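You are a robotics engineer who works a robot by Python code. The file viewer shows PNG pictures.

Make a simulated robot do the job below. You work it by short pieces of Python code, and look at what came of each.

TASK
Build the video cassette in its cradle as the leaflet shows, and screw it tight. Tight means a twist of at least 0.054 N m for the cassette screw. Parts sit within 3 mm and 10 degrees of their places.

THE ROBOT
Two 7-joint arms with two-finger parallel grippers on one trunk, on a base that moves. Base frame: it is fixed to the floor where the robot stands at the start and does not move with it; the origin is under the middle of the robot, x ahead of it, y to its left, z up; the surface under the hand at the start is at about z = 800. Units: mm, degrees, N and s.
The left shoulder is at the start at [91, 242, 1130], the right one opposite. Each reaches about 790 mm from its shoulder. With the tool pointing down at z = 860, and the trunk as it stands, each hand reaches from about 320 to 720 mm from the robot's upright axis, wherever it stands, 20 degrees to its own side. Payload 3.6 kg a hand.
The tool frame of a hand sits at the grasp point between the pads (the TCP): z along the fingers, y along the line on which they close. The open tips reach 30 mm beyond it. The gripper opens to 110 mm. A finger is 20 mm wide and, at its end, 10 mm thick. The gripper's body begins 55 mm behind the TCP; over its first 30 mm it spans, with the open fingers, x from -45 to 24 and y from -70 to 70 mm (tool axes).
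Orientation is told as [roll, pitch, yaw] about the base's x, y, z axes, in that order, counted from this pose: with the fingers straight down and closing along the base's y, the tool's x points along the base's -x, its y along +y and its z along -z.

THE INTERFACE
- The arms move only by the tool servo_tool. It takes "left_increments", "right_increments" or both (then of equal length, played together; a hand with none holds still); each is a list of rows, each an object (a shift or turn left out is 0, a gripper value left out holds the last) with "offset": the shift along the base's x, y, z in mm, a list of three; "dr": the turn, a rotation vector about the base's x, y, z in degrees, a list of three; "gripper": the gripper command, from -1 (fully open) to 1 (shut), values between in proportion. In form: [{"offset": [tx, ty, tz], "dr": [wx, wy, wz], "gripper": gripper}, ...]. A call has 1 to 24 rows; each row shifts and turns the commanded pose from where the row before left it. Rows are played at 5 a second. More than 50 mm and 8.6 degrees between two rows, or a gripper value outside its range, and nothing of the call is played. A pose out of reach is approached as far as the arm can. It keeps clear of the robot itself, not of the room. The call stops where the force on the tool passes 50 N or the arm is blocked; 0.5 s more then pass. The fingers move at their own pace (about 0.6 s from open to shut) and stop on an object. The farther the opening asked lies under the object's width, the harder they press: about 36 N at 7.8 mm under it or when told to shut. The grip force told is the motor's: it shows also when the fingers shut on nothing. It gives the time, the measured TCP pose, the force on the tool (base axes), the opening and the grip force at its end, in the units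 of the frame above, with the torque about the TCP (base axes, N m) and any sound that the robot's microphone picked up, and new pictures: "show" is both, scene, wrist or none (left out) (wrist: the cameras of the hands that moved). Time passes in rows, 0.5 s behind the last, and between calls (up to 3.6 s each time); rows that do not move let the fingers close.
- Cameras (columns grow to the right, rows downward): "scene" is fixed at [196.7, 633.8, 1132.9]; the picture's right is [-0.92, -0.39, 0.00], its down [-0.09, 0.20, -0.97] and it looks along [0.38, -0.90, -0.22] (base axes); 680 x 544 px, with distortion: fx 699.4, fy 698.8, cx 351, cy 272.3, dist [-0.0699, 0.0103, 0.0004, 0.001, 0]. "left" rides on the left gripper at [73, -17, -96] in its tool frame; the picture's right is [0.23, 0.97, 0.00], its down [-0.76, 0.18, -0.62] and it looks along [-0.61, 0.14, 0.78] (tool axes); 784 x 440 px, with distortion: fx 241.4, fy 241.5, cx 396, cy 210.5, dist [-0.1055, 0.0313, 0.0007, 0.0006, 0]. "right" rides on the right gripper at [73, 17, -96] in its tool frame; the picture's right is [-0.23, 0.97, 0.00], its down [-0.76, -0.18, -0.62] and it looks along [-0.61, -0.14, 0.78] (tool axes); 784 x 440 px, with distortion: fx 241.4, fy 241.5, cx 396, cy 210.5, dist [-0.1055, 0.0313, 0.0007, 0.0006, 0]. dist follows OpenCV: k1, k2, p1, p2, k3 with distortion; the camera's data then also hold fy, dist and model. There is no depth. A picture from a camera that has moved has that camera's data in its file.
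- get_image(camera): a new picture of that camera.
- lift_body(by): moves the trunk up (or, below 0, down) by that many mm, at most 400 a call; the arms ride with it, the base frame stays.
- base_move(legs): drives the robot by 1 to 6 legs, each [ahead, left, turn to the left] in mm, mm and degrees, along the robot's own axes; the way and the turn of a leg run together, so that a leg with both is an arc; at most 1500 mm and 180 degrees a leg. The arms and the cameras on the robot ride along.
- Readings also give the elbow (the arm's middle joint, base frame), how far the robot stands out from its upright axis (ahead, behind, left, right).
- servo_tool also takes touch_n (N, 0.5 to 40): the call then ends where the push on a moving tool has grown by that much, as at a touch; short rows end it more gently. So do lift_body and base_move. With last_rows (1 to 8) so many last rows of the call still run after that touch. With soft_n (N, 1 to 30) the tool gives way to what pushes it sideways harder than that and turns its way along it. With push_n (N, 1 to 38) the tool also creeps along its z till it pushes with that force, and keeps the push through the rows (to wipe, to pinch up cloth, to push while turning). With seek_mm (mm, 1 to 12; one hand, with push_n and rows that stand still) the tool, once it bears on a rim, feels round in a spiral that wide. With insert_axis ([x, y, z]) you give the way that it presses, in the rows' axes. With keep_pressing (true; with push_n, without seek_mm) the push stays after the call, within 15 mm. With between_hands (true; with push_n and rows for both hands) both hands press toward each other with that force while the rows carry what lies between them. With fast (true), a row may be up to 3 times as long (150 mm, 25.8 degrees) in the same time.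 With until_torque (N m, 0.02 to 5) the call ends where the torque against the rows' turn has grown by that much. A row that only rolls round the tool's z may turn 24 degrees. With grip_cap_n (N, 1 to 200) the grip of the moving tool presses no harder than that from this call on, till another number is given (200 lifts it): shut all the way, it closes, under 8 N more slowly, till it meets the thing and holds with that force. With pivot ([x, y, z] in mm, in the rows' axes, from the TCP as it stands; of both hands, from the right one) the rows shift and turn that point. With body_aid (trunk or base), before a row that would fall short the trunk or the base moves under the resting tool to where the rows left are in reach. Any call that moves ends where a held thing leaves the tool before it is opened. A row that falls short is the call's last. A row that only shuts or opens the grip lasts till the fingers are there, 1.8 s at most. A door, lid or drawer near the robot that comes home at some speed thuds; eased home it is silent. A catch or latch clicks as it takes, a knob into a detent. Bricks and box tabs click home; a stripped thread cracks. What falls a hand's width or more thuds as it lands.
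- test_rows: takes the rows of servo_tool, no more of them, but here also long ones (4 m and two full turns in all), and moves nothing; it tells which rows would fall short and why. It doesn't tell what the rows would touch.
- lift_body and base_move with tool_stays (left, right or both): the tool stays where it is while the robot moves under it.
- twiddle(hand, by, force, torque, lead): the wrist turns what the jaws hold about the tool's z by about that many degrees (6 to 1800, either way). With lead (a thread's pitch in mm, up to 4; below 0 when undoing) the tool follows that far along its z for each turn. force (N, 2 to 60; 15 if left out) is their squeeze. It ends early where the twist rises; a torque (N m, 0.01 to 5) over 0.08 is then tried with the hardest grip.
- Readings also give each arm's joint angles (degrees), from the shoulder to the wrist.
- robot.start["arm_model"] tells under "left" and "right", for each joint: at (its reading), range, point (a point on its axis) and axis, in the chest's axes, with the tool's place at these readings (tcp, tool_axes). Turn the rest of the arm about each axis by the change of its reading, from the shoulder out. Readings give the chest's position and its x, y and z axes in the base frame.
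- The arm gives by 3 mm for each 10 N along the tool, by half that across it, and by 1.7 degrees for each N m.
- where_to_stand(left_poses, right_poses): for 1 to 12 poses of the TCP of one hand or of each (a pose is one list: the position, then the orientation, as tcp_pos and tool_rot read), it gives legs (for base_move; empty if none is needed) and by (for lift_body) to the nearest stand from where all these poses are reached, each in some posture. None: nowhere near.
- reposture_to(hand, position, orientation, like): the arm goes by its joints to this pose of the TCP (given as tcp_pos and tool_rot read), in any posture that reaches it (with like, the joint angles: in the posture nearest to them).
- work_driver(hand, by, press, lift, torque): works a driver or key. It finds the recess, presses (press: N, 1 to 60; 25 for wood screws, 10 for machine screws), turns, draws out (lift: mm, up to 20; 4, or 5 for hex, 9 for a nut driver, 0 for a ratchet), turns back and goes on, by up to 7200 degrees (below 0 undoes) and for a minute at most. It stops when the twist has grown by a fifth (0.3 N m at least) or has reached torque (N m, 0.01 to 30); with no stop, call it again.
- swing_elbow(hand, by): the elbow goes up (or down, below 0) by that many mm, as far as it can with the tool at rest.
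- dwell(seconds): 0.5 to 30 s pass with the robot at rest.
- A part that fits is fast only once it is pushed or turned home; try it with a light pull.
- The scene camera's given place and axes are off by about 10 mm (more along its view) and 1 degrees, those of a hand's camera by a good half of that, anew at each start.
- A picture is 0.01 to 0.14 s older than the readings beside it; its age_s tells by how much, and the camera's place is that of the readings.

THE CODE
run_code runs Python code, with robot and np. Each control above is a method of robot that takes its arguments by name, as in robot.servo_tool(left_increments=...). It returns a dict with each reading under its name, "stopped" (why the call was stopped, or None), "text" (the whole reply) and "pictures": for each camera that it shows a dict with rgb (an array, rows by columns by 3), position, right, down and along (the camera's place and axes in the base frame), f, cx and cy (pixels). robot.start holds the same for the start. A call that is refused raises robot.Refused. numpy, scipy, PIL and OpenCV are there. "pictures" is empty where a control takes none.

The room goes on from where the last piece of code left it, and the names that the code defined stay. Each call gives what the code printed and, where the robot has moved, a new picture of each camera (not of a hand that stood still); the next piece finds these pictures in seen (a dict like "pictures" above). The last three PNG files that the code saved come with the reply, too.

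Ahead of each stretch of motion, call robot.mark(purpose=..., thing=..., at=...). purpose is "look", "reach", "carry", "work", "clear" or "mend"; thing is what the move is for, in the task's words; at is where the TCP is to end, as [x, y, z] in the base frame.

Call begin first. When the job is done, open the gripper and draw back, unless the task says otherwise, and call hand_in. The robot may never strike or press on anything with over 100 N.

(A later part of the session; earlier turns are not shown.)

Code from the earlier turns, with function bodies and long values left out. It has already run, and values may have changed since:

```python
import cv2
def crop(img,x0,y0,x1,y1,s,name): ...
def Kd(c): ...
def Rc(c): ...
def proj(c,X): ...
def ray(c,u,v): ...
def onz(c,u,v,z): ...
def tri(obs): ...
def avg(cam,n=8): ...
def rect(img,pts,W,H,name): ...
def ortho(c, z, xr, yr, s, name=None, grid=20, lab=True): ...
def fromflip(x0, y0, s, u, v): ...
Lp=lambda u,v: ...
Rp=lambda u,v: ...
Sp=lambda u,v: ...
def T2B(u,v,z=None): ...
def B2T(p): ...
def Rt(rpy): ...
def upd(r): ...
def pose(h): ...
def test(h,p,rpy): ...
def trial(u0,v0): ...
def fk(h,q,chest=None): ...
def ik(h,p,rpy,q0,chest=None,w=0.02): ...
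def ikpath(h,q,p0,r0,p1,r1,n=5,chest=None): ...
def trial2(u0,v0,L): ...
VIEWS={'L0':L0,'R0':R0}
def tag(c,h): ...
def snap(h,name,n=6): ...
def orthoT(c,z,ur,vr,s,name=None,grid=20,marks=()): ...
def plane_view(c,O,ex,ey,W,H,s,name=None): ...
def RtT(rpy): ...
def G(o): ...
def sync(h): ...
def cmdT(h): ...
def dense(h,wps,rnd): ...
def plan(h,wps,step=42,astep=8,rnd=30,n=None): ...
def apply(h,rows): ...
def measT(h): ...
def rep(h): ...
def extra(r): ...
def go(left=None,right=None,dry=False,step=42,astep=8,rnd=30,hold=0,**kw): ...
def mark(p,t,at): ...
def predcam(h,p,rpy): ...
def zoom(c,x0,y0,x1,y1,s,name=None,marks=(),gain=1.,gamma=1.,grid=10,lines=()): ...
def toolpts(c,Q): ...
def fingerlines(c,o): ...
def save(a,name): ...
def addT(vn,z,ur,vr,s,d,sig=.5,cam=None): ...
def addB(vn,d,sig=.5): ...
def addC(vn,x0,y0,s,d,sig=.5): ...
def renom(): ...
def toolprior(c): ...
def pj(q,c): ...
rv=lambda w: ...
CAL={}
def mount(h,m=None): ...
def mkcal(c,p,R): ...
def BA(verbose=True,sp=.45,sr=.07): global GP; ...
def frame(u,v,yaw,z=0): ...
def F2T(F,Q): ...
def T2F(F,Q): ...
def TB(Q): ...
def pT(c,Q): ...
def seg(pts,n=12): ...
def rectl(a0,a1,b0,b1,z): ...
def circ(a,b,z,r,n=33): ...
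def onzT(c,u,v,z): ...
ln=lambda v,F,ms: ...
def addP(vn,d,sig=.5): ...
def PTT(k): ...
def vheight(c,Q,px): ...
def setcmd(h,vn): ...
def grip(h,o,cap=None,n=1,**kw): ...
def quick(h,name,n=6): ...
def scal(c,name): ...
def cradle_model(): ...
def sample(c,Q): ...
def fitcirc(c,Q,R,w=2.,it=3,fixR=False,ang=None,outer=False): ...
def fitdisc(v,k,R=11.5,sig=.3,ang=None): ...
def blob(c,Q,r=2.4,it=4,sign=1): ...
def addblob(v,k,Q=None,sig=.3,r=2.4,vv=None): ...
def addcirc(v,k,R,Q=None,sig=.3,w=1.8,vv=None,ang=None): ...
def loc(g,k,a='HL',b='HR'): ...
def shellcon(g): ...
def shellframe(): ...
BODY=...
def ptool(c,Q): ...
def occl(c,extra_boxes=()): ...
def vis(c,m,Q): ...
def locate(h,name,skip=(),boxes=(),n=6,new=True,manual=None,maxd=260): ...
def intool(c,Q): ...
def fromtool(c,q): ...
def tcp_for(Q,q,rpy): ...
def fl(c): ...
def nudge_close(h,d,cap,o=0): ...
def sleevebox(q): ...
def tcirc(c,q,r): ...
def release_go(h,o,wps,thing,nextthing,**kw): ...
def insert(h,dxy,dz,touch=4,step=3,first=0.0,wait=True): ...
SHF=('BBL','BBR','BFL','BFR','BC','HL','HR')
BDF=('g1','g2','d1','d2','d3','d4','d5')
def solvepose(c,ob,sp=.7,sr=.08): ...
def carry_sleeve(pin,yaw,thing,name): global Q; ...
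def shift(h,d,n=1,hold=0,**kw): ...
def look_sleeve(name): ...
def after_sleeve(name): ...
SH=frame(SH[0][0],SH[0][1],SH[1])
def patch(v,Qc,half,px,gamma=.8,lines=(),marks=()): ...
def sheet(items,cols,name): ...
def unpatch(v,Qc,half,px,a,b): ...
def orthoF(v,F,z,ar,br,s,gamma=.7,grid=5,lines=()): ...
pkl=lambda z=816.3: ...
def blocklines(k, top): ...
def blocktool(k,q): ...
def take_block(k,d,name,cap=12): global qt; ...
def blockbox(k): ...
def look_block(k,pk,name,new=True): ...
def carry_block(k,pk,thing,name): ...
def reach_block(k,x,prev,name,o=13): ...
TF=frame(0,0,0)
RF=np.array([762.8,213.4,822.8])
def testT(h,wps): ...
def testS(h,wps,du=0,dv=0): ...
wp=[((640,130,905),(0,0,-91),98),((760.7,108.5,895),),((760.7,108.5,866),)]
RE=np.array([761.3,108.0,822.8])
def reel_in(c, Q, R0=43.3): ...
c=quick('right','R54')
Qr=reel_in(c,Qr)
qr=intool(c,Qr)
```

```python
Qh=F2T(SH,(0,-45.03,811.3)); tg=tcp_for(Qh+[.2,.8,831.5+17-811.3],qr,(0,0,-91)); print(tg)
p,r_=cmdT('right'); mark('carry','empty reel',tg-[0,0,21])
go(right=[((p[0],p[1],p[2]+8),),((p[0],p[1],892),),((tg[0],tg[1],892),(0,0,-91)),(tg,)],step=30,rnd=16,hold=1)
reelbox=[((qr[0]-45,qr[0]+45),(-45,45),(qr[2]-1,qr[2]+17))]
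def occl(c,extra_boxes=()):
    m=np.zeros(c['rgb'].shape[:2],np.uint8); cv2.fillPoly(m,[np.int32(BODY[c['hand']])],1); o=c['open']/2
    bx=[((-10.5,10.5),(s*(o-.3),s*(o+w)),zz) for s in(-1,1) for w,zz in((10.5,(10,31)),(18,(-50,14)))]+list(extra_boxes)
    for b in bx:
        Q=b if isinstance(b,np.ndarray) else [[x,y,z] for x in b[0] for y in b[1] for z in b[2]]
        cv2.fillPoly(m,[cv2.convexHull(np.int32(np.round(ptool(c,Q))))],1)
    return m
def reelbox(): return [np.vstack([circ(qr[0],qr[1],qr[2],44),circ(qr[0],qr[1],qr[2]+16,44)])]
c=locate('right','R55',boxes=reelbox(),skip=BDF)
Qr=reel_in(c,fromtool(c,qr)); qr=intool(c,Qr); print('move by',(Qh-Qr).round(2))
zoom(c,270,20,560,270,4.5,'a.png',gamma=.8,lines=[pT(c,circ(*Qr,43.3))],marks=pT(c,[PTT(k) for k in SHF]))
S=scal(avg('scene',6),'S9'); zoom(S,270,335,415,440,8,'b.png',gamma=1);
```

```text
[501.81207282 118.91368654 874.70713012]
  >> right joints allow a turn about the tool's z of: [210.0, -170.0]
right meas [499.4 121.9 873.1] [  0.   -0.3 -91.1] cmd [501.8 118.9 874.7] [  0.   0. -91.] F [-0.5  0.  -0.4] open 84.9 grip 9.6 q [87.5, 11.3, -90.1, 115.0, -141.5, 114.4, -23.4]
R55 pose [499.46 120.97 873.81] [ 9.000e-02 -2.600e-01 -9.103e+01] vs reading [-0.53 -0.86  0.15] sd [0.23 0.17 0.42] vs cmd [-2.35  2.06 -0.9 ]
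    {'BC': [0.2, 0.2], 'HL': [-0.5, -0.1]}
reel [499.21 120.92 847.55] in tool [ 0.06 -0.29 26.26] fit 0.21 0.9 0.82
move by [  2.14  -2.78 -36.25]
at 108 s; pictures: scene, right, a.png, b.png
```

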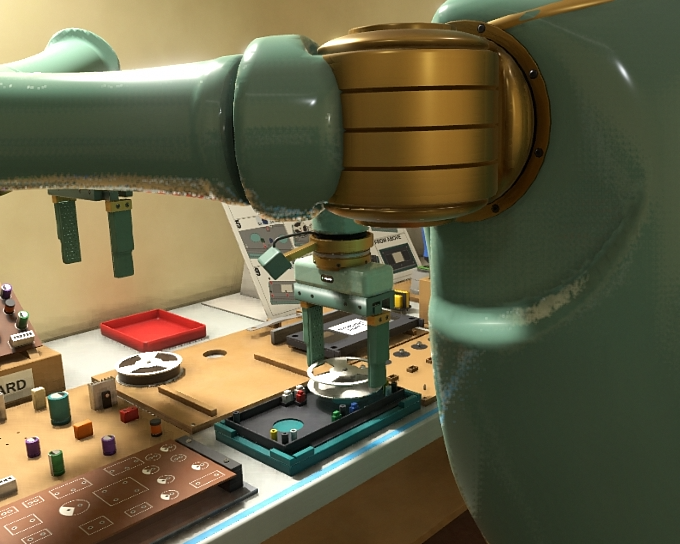

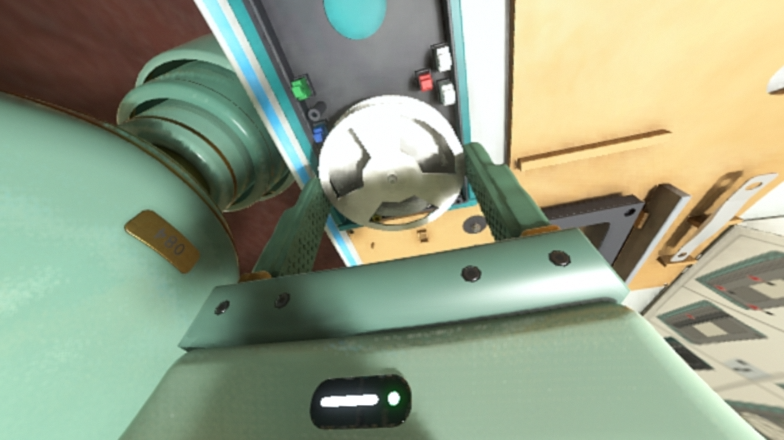

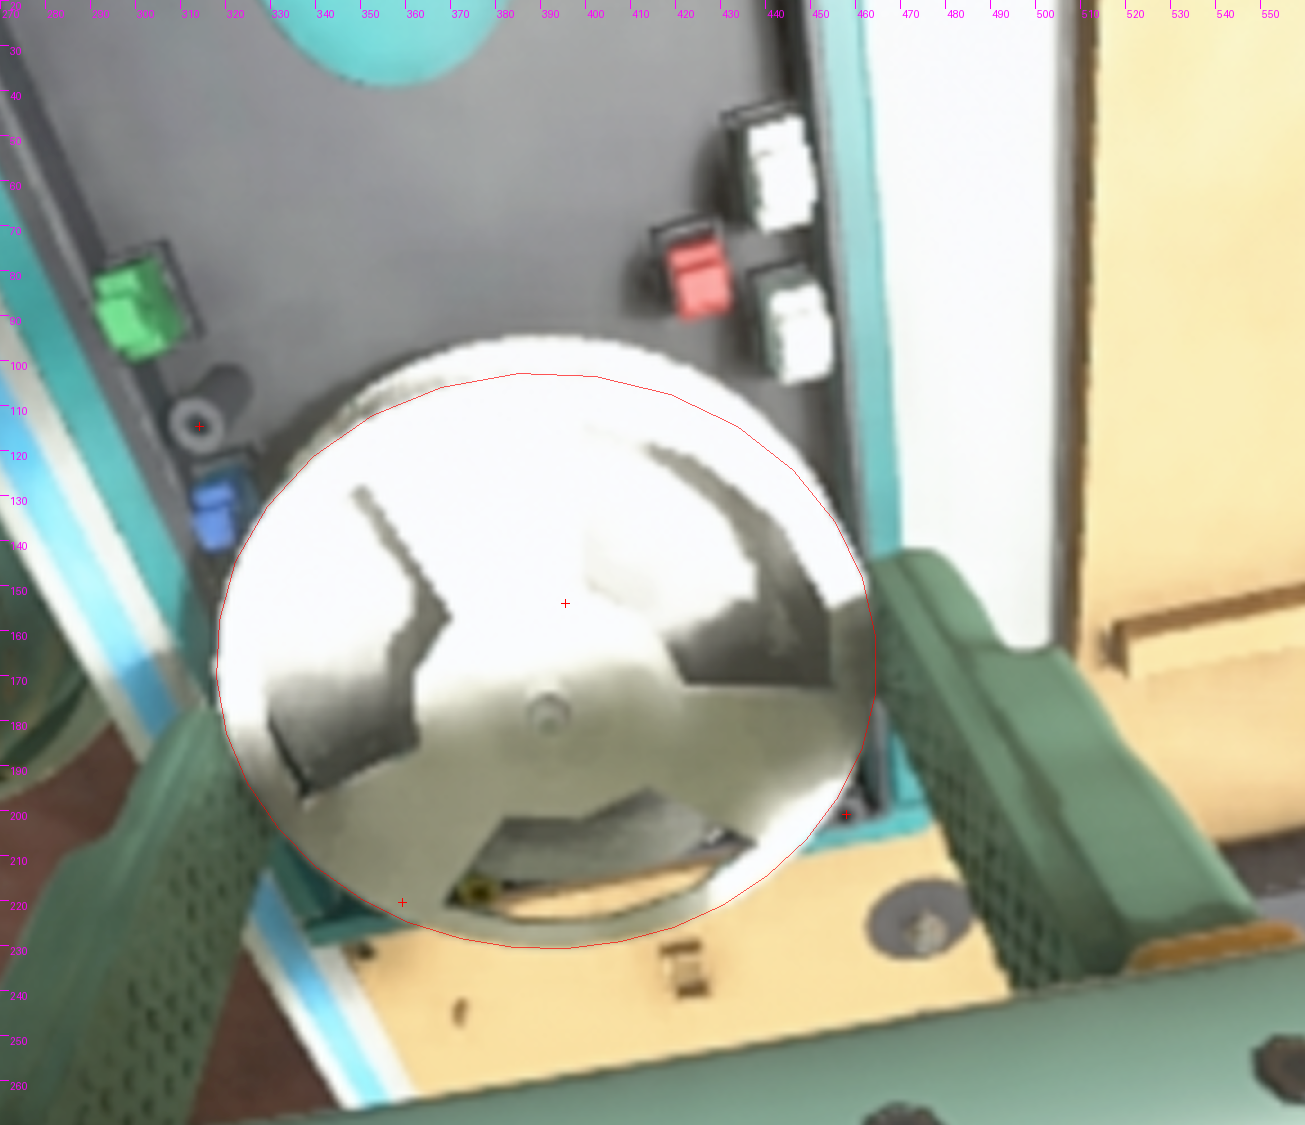

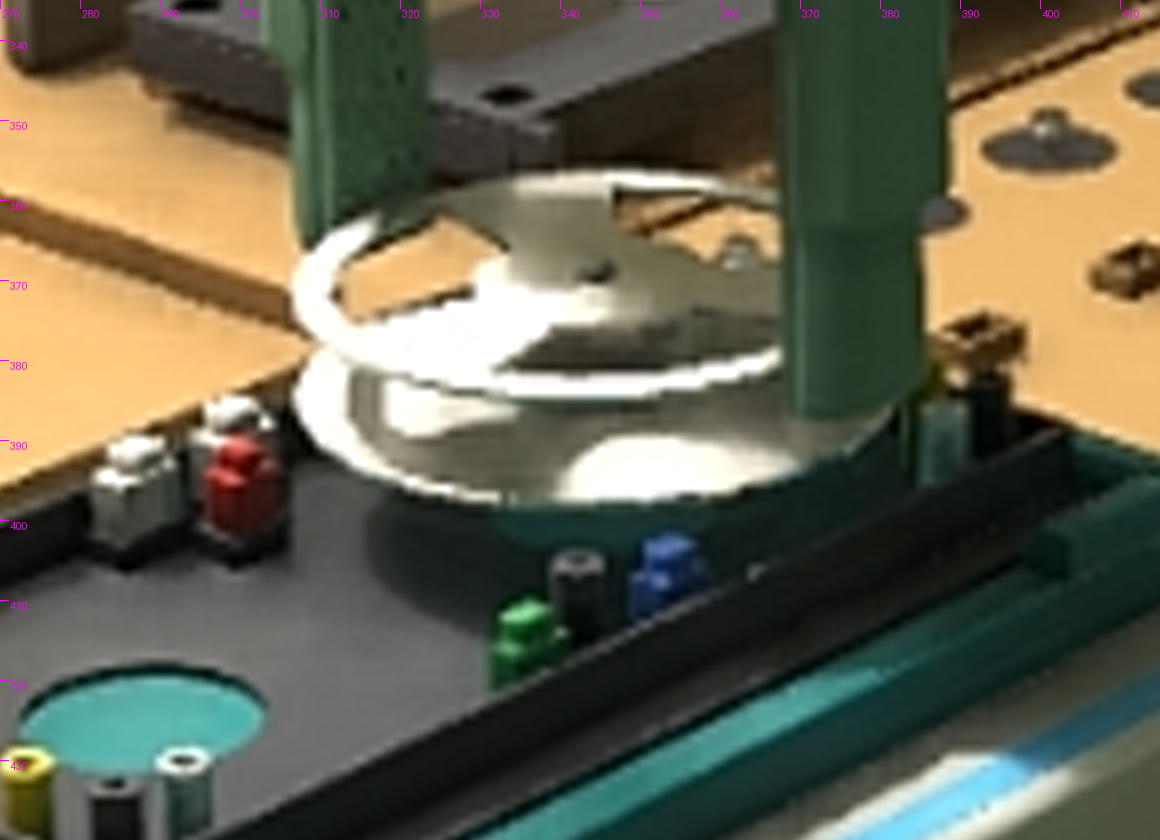

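```python
rows=[{'offset':[float(x) for x in TB([1.9,-2.4,-0.3])]}]+[{'offset':[0,0,-3.6]}]*4
r=upd(robot.servo_tool(right_increments=rows,touch_n=4)); apply('right',rows); print(r['stopped']); rep('right')
c=locate('right','R56',boxes=reelbox(),skip=BDF)
Qr=reel_in(c,fromtool(c,qr)); print('move by',(Qh-Qr).round(2))
```

```text
None
right meas [504.6 119.7 860.6] [  0.   -0.3 -91. ] cmd [501.4 118.6 859.1] [  0.1  -0.3 -91. ] F [ 0.2 -0.   0.7] open 84.9 grip 9.9 q [86.3, 12.0, -91.4, 114.2, -142.3, 112.7, -23.8]
R56 pose [503.49 118.02 860.07] [ 6.000e-02 -2.400e-01 -9.091e+01] vs reading [-0.19 -0.9  -0.48] sd [0.22 0.17 0.32] vs cmd [ 2.13 -0.55  0.96]
    {'BBR': [-0.5, -0.2], 'BFR': [0.8, -0.2], 'BC': [0.0, 0.2]}
reel [503.11 118.12 834.24] in tool [ 0.21 -0.41 25.83] fit 0.17 0.94 0.82
move by [-1.760e+00  2.000e-02 -2.294e+01]
at 109 s; pictures: scene, right
```

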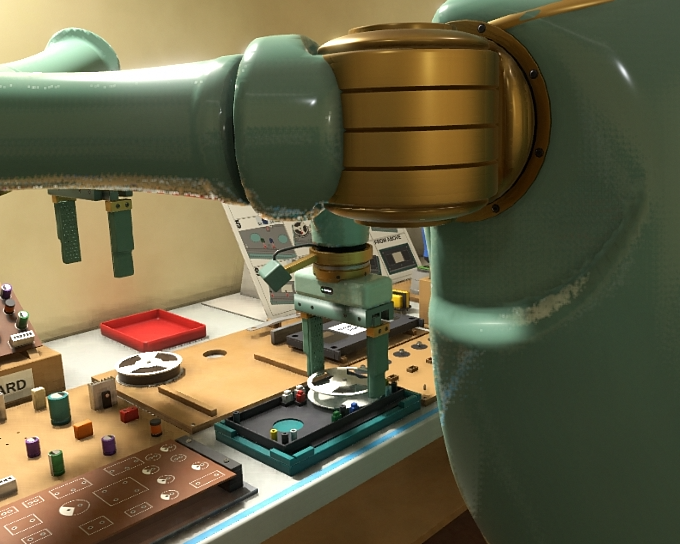

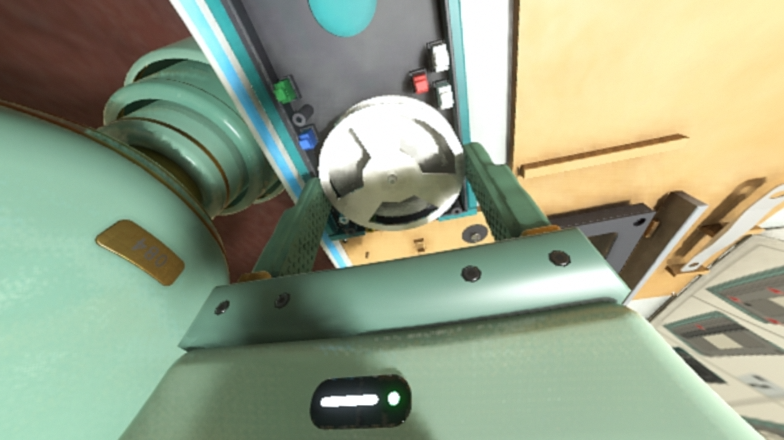

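```python
insert('right',(-1.2,0.1),6.8,touch=3,first=.8,step=1.5)
c=locate('right','R57',boxes=reelbox(),skip=BDF)
Qr=reel_in(c,fromtool(c,qr)); print('move by',(Qh-Qr).round(2))
```

```text
>> right joints allow a turn about the tool's z of: [210.0, -170.0]
right meas [501.8 117.9 854. ] [  0.   -0.2 -91. ] cmd [502.3 118.1 853.3] [  0.1  -0.2 -90.9] F [-0.  -0.9  1.4] open 84.9 grip 9.8 q [85.7, 12.1, -91.9, 114.3, -142.8, 112.1, -23.4]
R57 pose [501.71 117.19 854.38] [ 6.000e-02 -2.000e-01 -9.097e+01] vs reading [-0.04 -0.15 -0.6 ] sd [0.18 0.16 0.27] vs cmd [-0.58 -0.93  1.1 ]
    {'BBR': [-0.1, -0.2], 'BFR': [0.2, -0.3], 'BC': [-0.0, 0.2]}
reel [501.53 117.36 829.35] in tool [ 0.26 -0.22 25.03] fit 0.24 0.92 0.8
move by [ -0.18   0.78 -18.05]
at 111 s; pictures: scene, right
```

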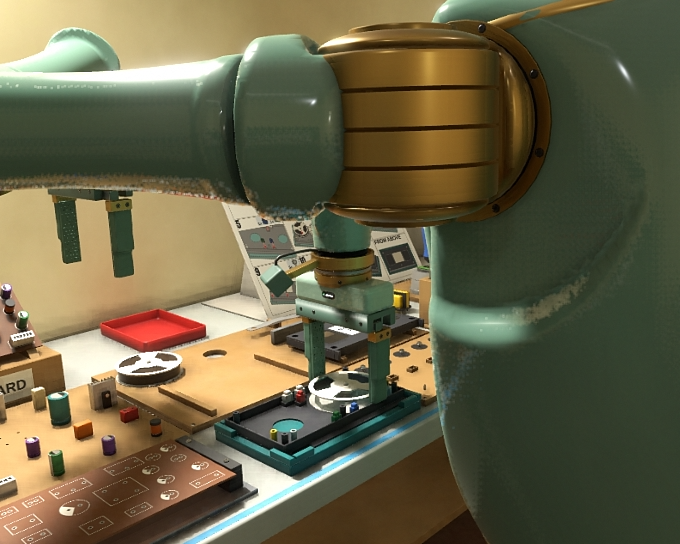

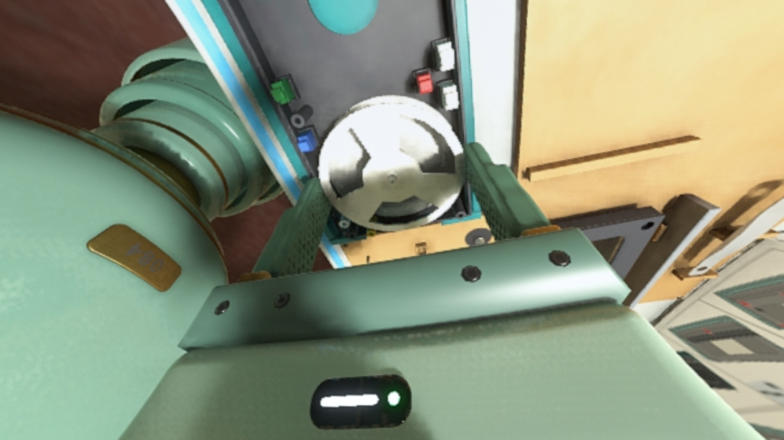

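```python
sheet([zoom(CAL[v],310,85,475,240,3.1,None,gamma=2.2,marks=ptool(CAL[v],[[0.06,-.29,26.26]]),lines=[ptool(CAL[v],circ(.06,-.29,26.26,43.3,60))]) for v in('R54','R55','R57')],3,'a.png')
sheet([zoom(CAL[v],372,160,436,230,8,None,gamma=1.5) for v in('R54','R55','R57')],3,'b.png')
S=scal(avg('scene',8),'S9'); zoom(S,295,360,400,425,13,'c.png',gamma=1.3,lines=[pT(S,circ(Qh[0]+.2,Qh[1]+.9,828.2,43.3,60)),pT(S,circ(Qh[0]+.2,Qh[1]+.9,811.3,43.3,60))]);
```

```text
at 111 s; pictures: a.png, b.png, c.png
```

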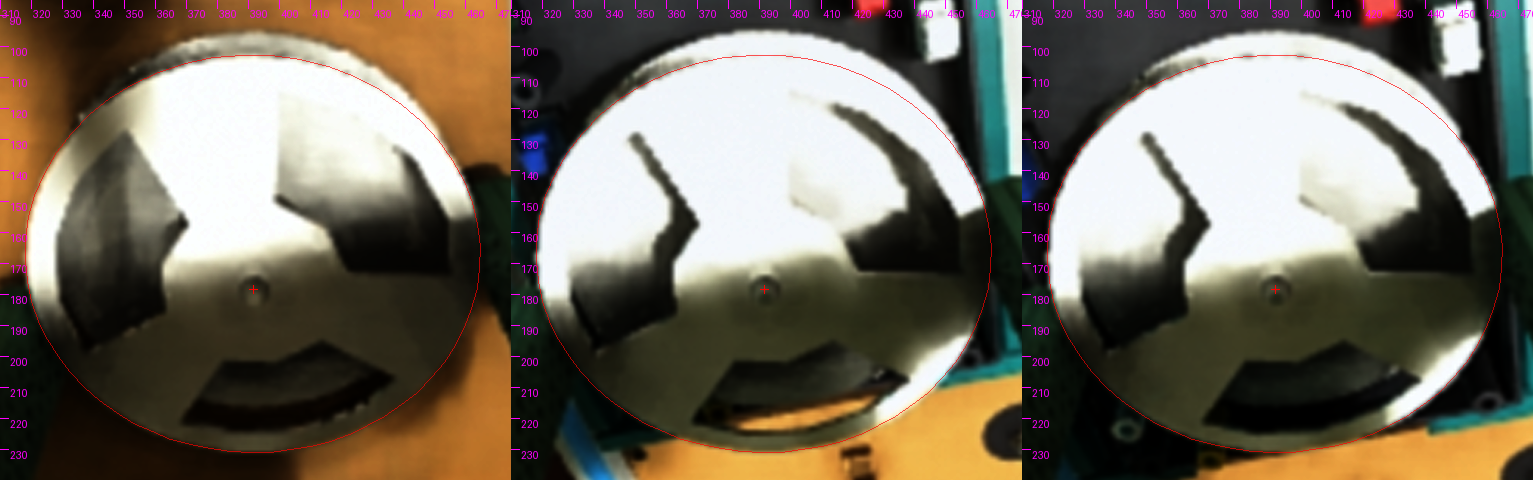

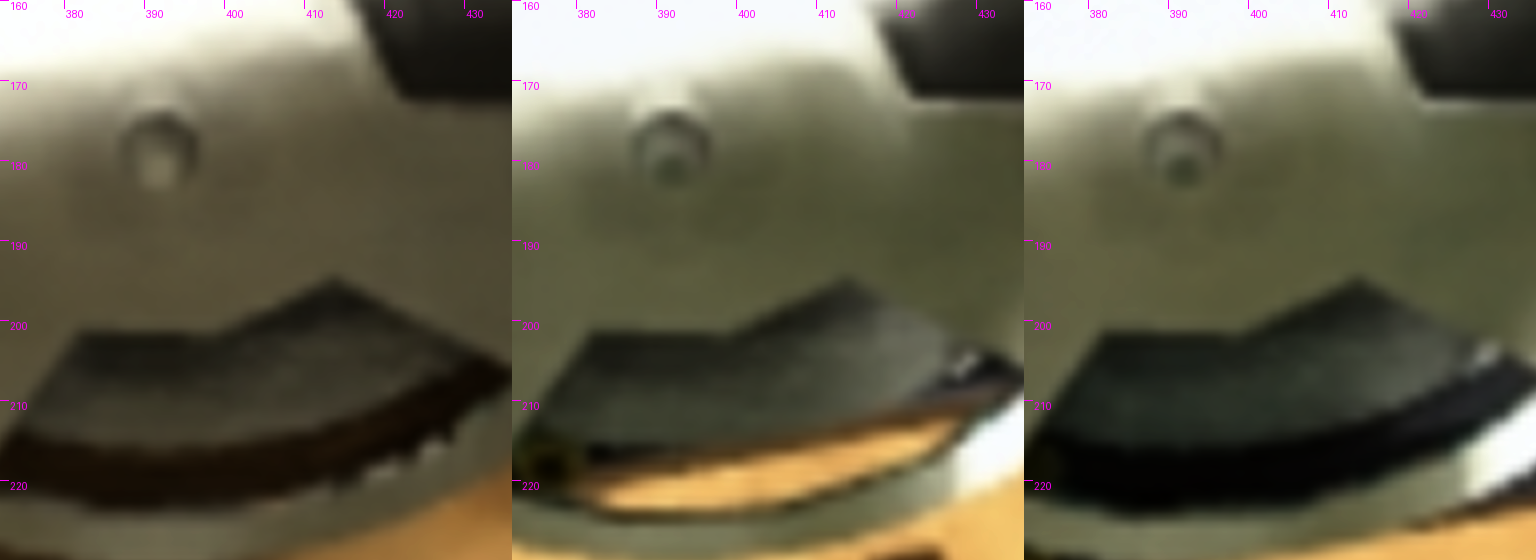

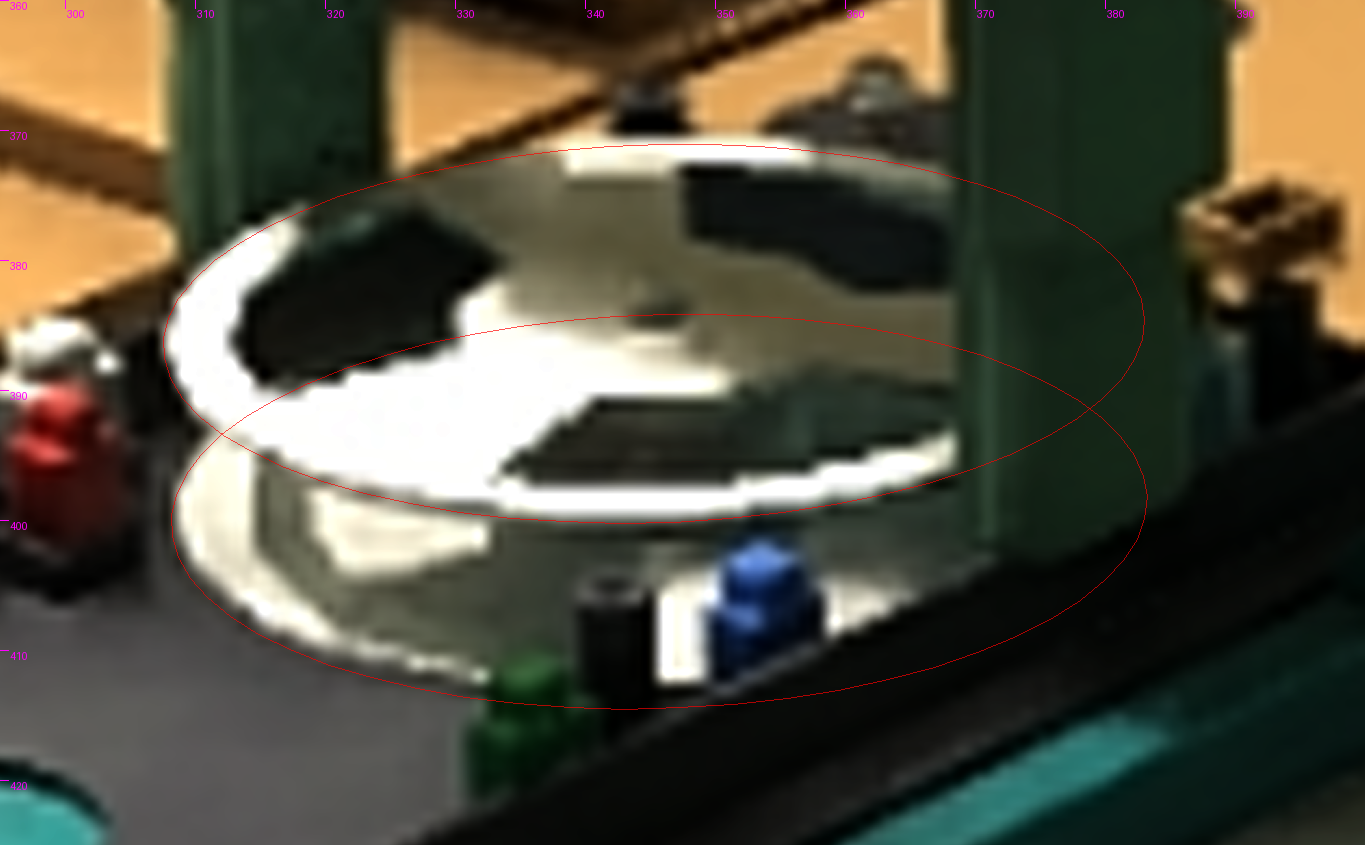

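```python
shift('right',[-0.1,0.8,-1.0],n=2,hold=2,touch_n=5)
c=locate('right','R58',boxes=reelbox(),skip=BDF); print('top',fromtool(c,[.06,-.29,26.26]).round(2),'hub',Qh.round(2))
S=scal(avg('scene',8),'S9')
a=zoom(S,295,360,400,425,7.4,None,gamma=1.3,lines=[pT(S,circ(Qh[0]+.2,Qh[1]+.9,828.2,43.3,60)),pT(S,circ(Qh[0]+.2,Qh[1]+.9,811.3,43.3,60))])
b=zoom(S,100,335,205,400,7.4,None,gamma=1.3,lines=[pT(S,circ(*RF,43.3,60)),pT(S,circ(RF[0],RF[1],805.9,43.3,60))]); save(np.hstack([a,b]),'a.png')
```

```text
right meas [501.7 118.2 854. ] [  0.1  -0.3 -91. ] cmd [501.6 118.  853.4] [  0.1  -0.2 -91. ] F [-0.4 -2.1  3.7] open 84.9 grip 10.0 q [85.7, 11.9, -92.0, 114.2, -142.9, 112.1, -23.4]
R58 pose [501.67 117.49 854.3 ] [  0.13  -0.27 -90.95] vs reading [ 0.01 -0.14 -0.64] sd [0.19 0.16 0.28] vs cmd [ 0.06 -0.5   0.92]
    {'BBR': [-0.2, -0.2], 'BFR': [0.5, -0.3], 'BC': [-0.0, 0.2]}
top [501.44 117.43 828.04] hub [501.35 118.14 811.3 ]
at 112 s; pictures: scene, a.png
```

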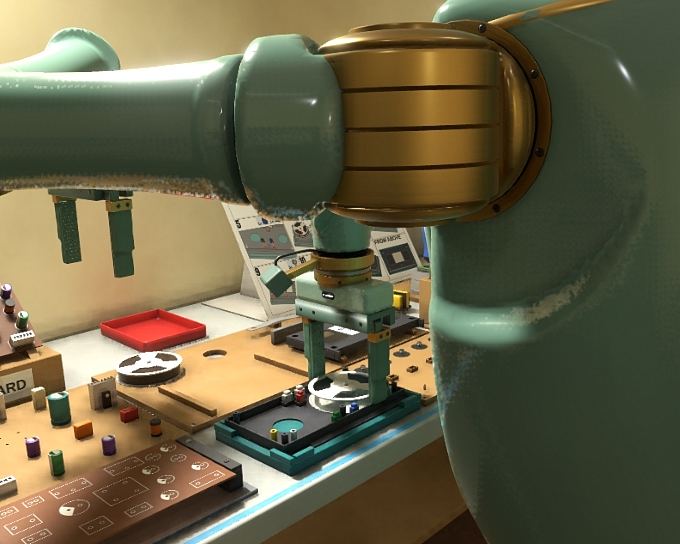

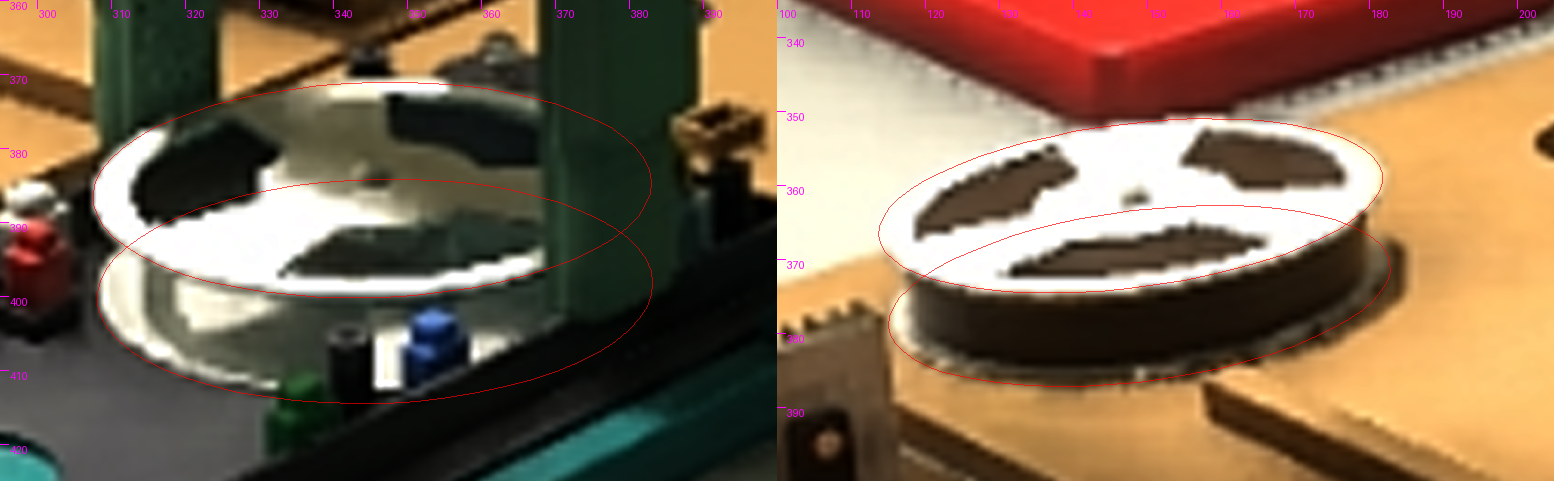

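```python
Q0=np.array([774,-23,816.])
sheet([patch(v,Q0,75,500,1.6) for v in('S8','R3','R58','R56','R51','L1')],3,'a.png')
sheet([orthoF(v,TF,816,(750,805),(-105,50),9,gamma=1.6,grid=10) for v in('R3','R55')],1,'b.png')
zoom(CAL['S8'],238,298,318,338,18,'c.png',gamma=1.3,grid=5);
```

```text
at 112 s; pictures: a.png, b.png, c.png
```

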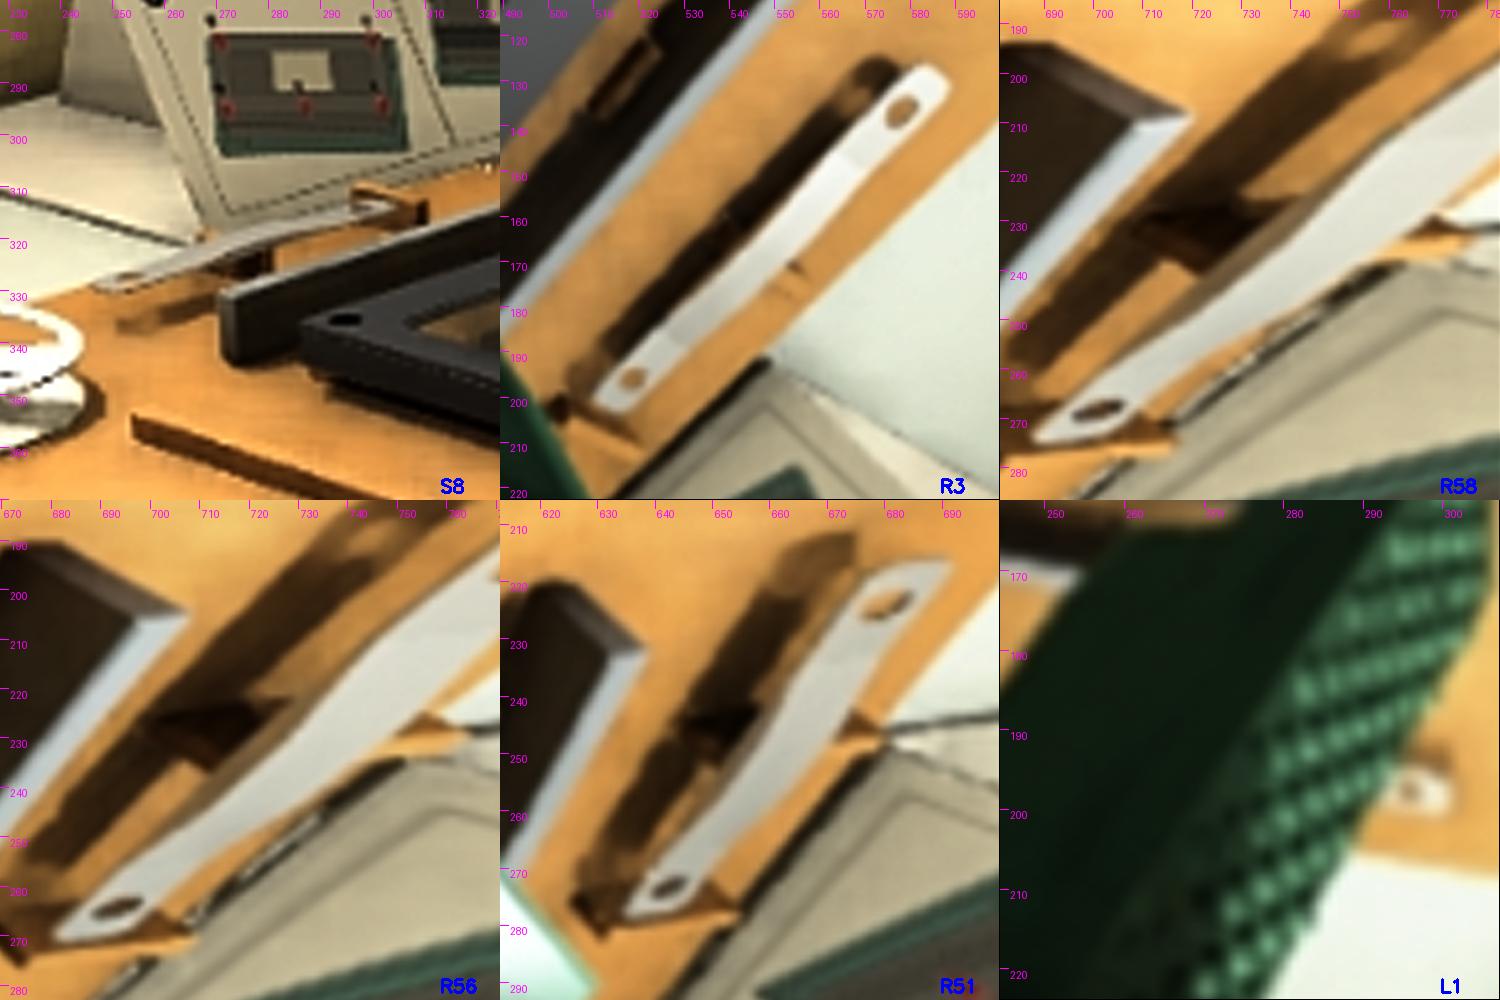

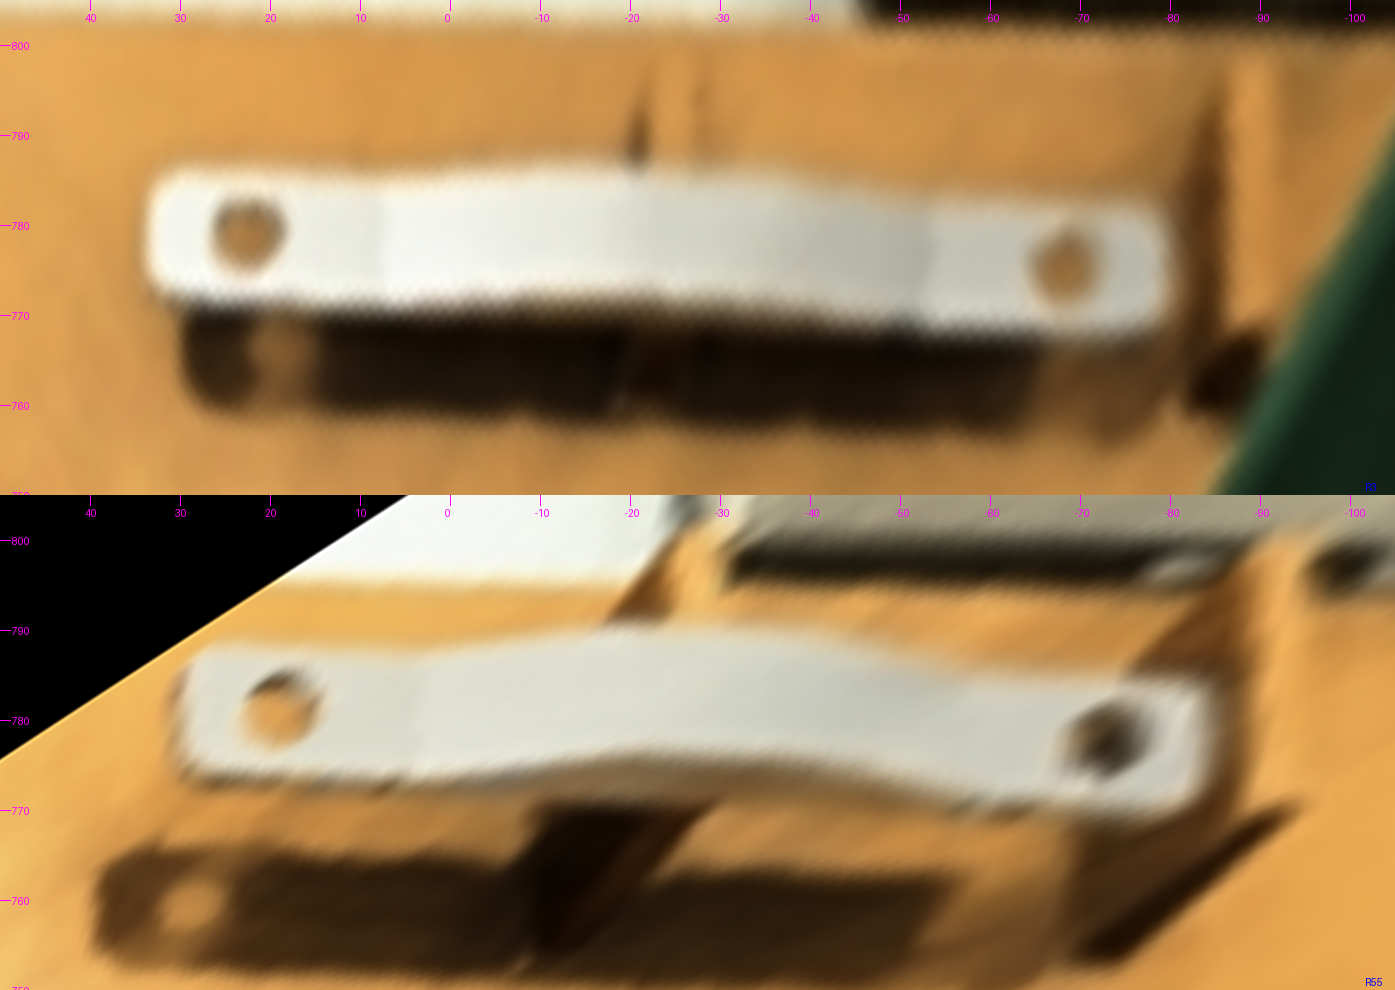

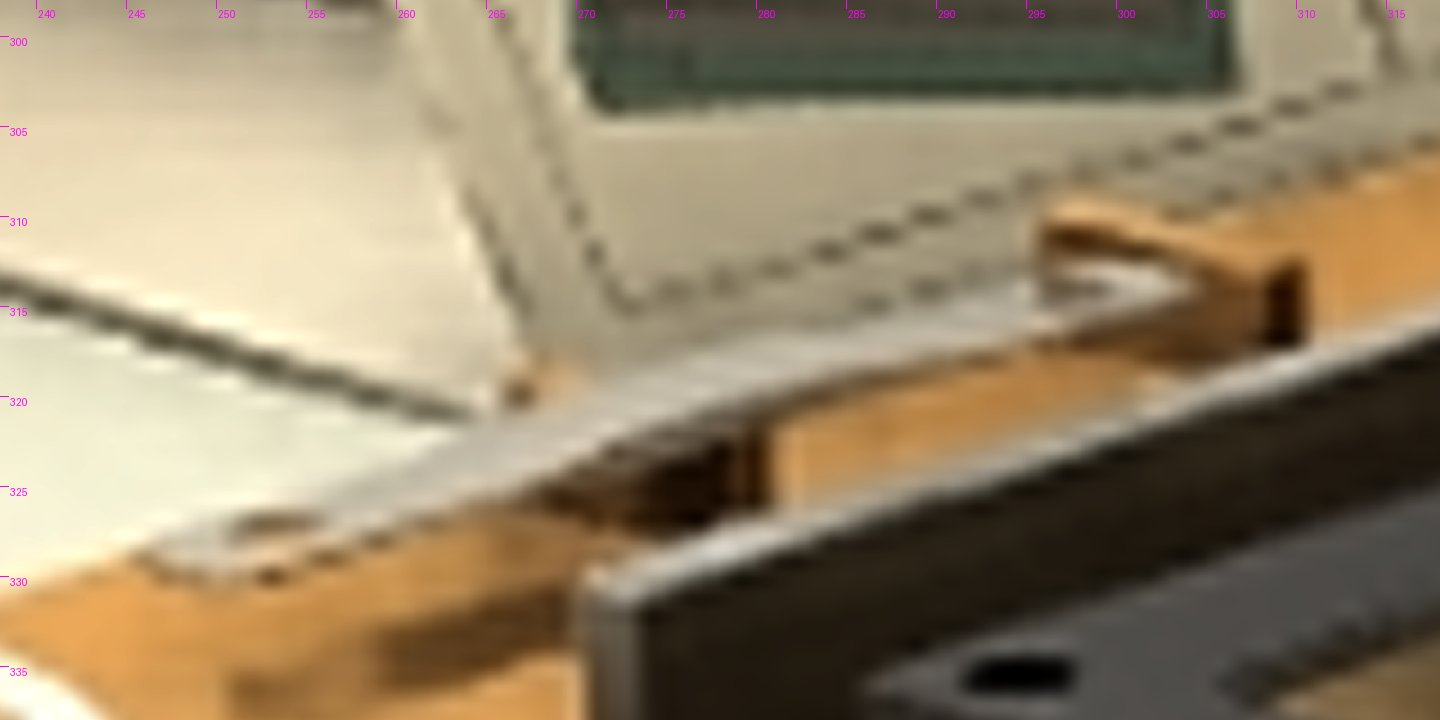

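```python
c=CAL['R58']
def tool_onx(c,u,v,x):
    r=ray(c,u,v)@c['R']; t=mount(c['hand'])[0]; return t+r*(x-t[0])/r[0]
for uv in((215,286),(577,228),(630,292),(178,347)): print(uv,tool_onx(c,*uv,23.2).round(1))
c2=VIEWS['R2']; CAL['R2']=mkcal(c2,*toolprior(c2))
# leaflet corners
for n,o in dict(TL=[Lp(808,30)[1:],(204,157.5)],).items(): pass
X,e=tri([(CAL['L0'],)+Lp(808,30)[1:],(CAL['S0'],204,157.5)]); print('TL',B2T(X),e)
X,e=tri([(CAL['R3'],548.5,191.5),(CAL['R51'],680,247.5),(CAL['R56'],756,226.5)]); print('BL',B2T(X),e)
X,e=tri([(CAL['R3'],578.0,137),(CAL['R51'],679.5,224),(CAL['S8'],253.2,327.6)]); print('spL',B2T(X),e); spL=B2T(X)
X,e=tri([(CAL['R3'],518.7,195.8),(CAL['R51'],642.5,273.3),(CAL['R58'],701,268.5),(CAL['S8'],298,314.2)]); print('spR',B2T(X),e); spR=B2T(X)
S=CAL['S9']; zoom(S,280,200,420,345,7,'a.png',gamma=.8);
```

```text
(215, 286) [ 23.2 -53.4 -54.6]
(577, 228) [ 23.2  54.3 -55.3]
(630, 292) [ 23.2  54.4 -73.6]
(178, 347) [ 23.2 -52.9 -73.5]
TL [ 971.22128958  -53.73269522 1063.31857323] [array([-0.,  0.]), array([0., 0.])]
BL [825.01979802 -48.78270471 799.69144739] [array([1.6, 0.1]), array([ 0.3, -1.8]), array([-5.1,  2.8])]
spL [776.17637419  22.16709306 818.63720191] [array([-0.4, -0.1]), array([ 0.3, -0.2]), array([ 0. , -0.2])]
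spR [772.09311423 -67.37716286 819.17934171] [array([-0.2,  0.1]), array([-0.3,  0. ]), array([-0.4, -0.4]), array([-0.3, -0.3])]
at 112 s; pictures: a.png
```

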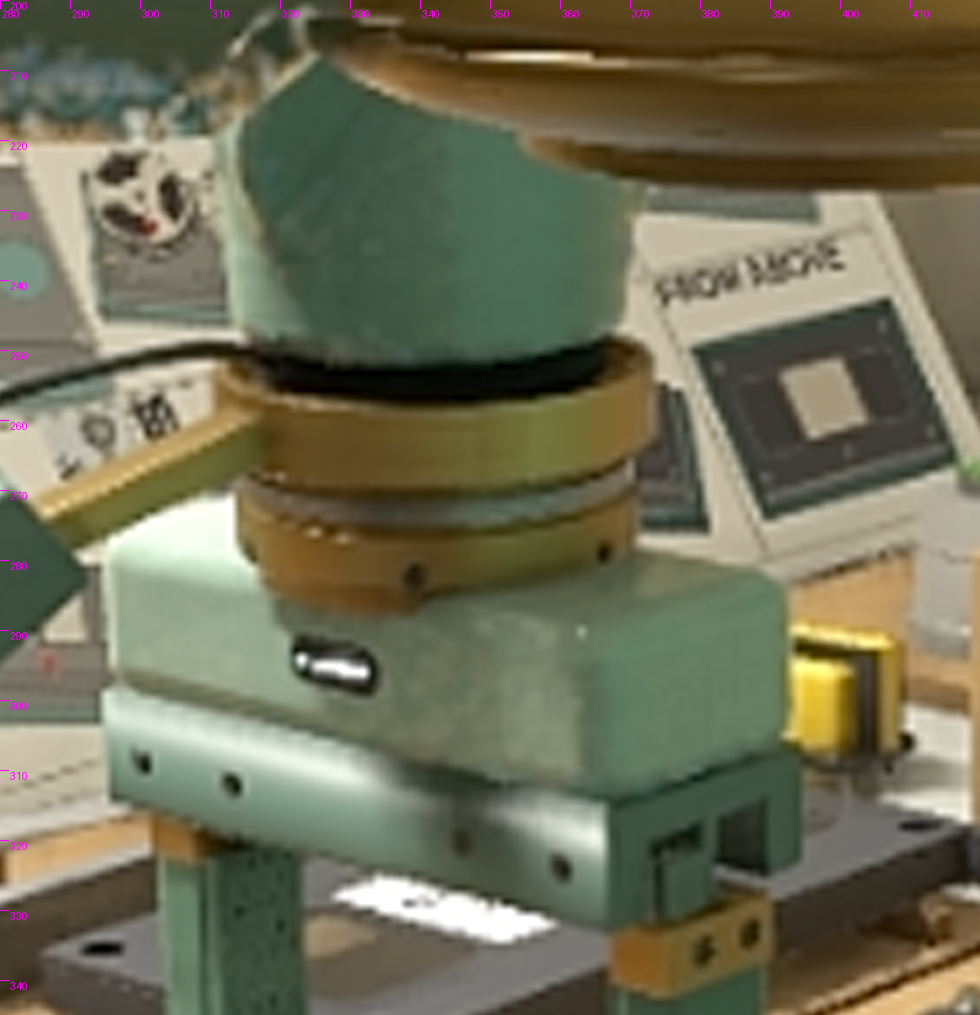

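```python
p,r_=cmdT('right'); mark('clear','empty reel',(p[0],p[1],895))
r=upd(robot.servo_tool(right_increments=[{'gripper':G(94)}]))
SP=frame(774.1,-22.6,-2.5)
rw=[((p[0],p[1],872),),((p[0]+10,p[1]-10,900),),((774.1,-22.6,900),(0,0,-92.5),26),((774.1,-22.6,866),)]
lw=[((762.8,213.4,905),(0,0,-91),98),((762.8,213.4,866),)]
go(left=lw,right=rw,dry=True)
mark('reach','full reel',(762.8,213.4,849))
go(left=lw,right=rw,rnd=20,hold=1)
cl=quick('left','L10'); setcmd('left','L10'); cr=quick('right','R59'); setcmd('right','R59')
for z in(822,823,824): 
    Q,R,e,fr=fitcirc(cl,RF*[1,1,0]+[0,0,z],43.3,2.5,it=4); print(z,Q.round(1),round(R,2),round(e,2),round(fr,2))
print(cmdT('left'))
def springlines(F,z=819): return [F2T(F,l) for l in(rectl(-7,7,-56,56,z),circ(0,45,z,4),circ(0,-45,z,4))]
zoom(cr,320,40,470,270,5.5,'a.png',gamma=1.2,lines=[pT(cr,l) for l in springlines(SP)]);
S=scal(avg('scene',8),'S9'); zoom(S,295,360,400,425,7.4,'b.png',gamma=1.3,lines=[pT(S,circ(Qh[0]+.2,Qh[1]+.9,828.2,43.3,60))]);
```

```text
10 rows every row is in reach
  >> left joints allow a turn about the tool's z of: [160.0, -190.0]
  >> right joints allow a turn about the tool's z of: [260.0, -100.0]
left meas [763.3 212.2 866.7] [ -0.3   0.1 -91. ] cmd [762.8 213.4 866. ] [  0.   0. -91.] F [-0.4  0.6 -0.7] open 98.0 grip 0.1 q [87.0, 12.6, -76.6, 58.2, 109.1, -111.1, -11.0]
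right meas [777.  -23.1 867.3] [ -0.2   0.4 -92.8] cmd [774.1 -22.6 866. ] [  0.    0.  -92.5] F [0.8 0.8 0.7] open 47.0 grip 0.1 q [93.9, 15.7, -90.7, 56.1, -125.3, 100.6, -77.5]
822 [762.8 213.6 822. ] 43.58 0.19 0.95
823 [762.6 214.1 823. ] 43.24 0.19 0.97
824 [762.5 214.6 824. ] 42.96 0.21 0.97
(array([764.39048106, 212.3402755 , 866.8675704 ]), array([-2.82213238e-01,  6.77575721e-02, -9.09764409e+01]))
at 117 s; pictures: scene, right, left, a.png, b.png
```

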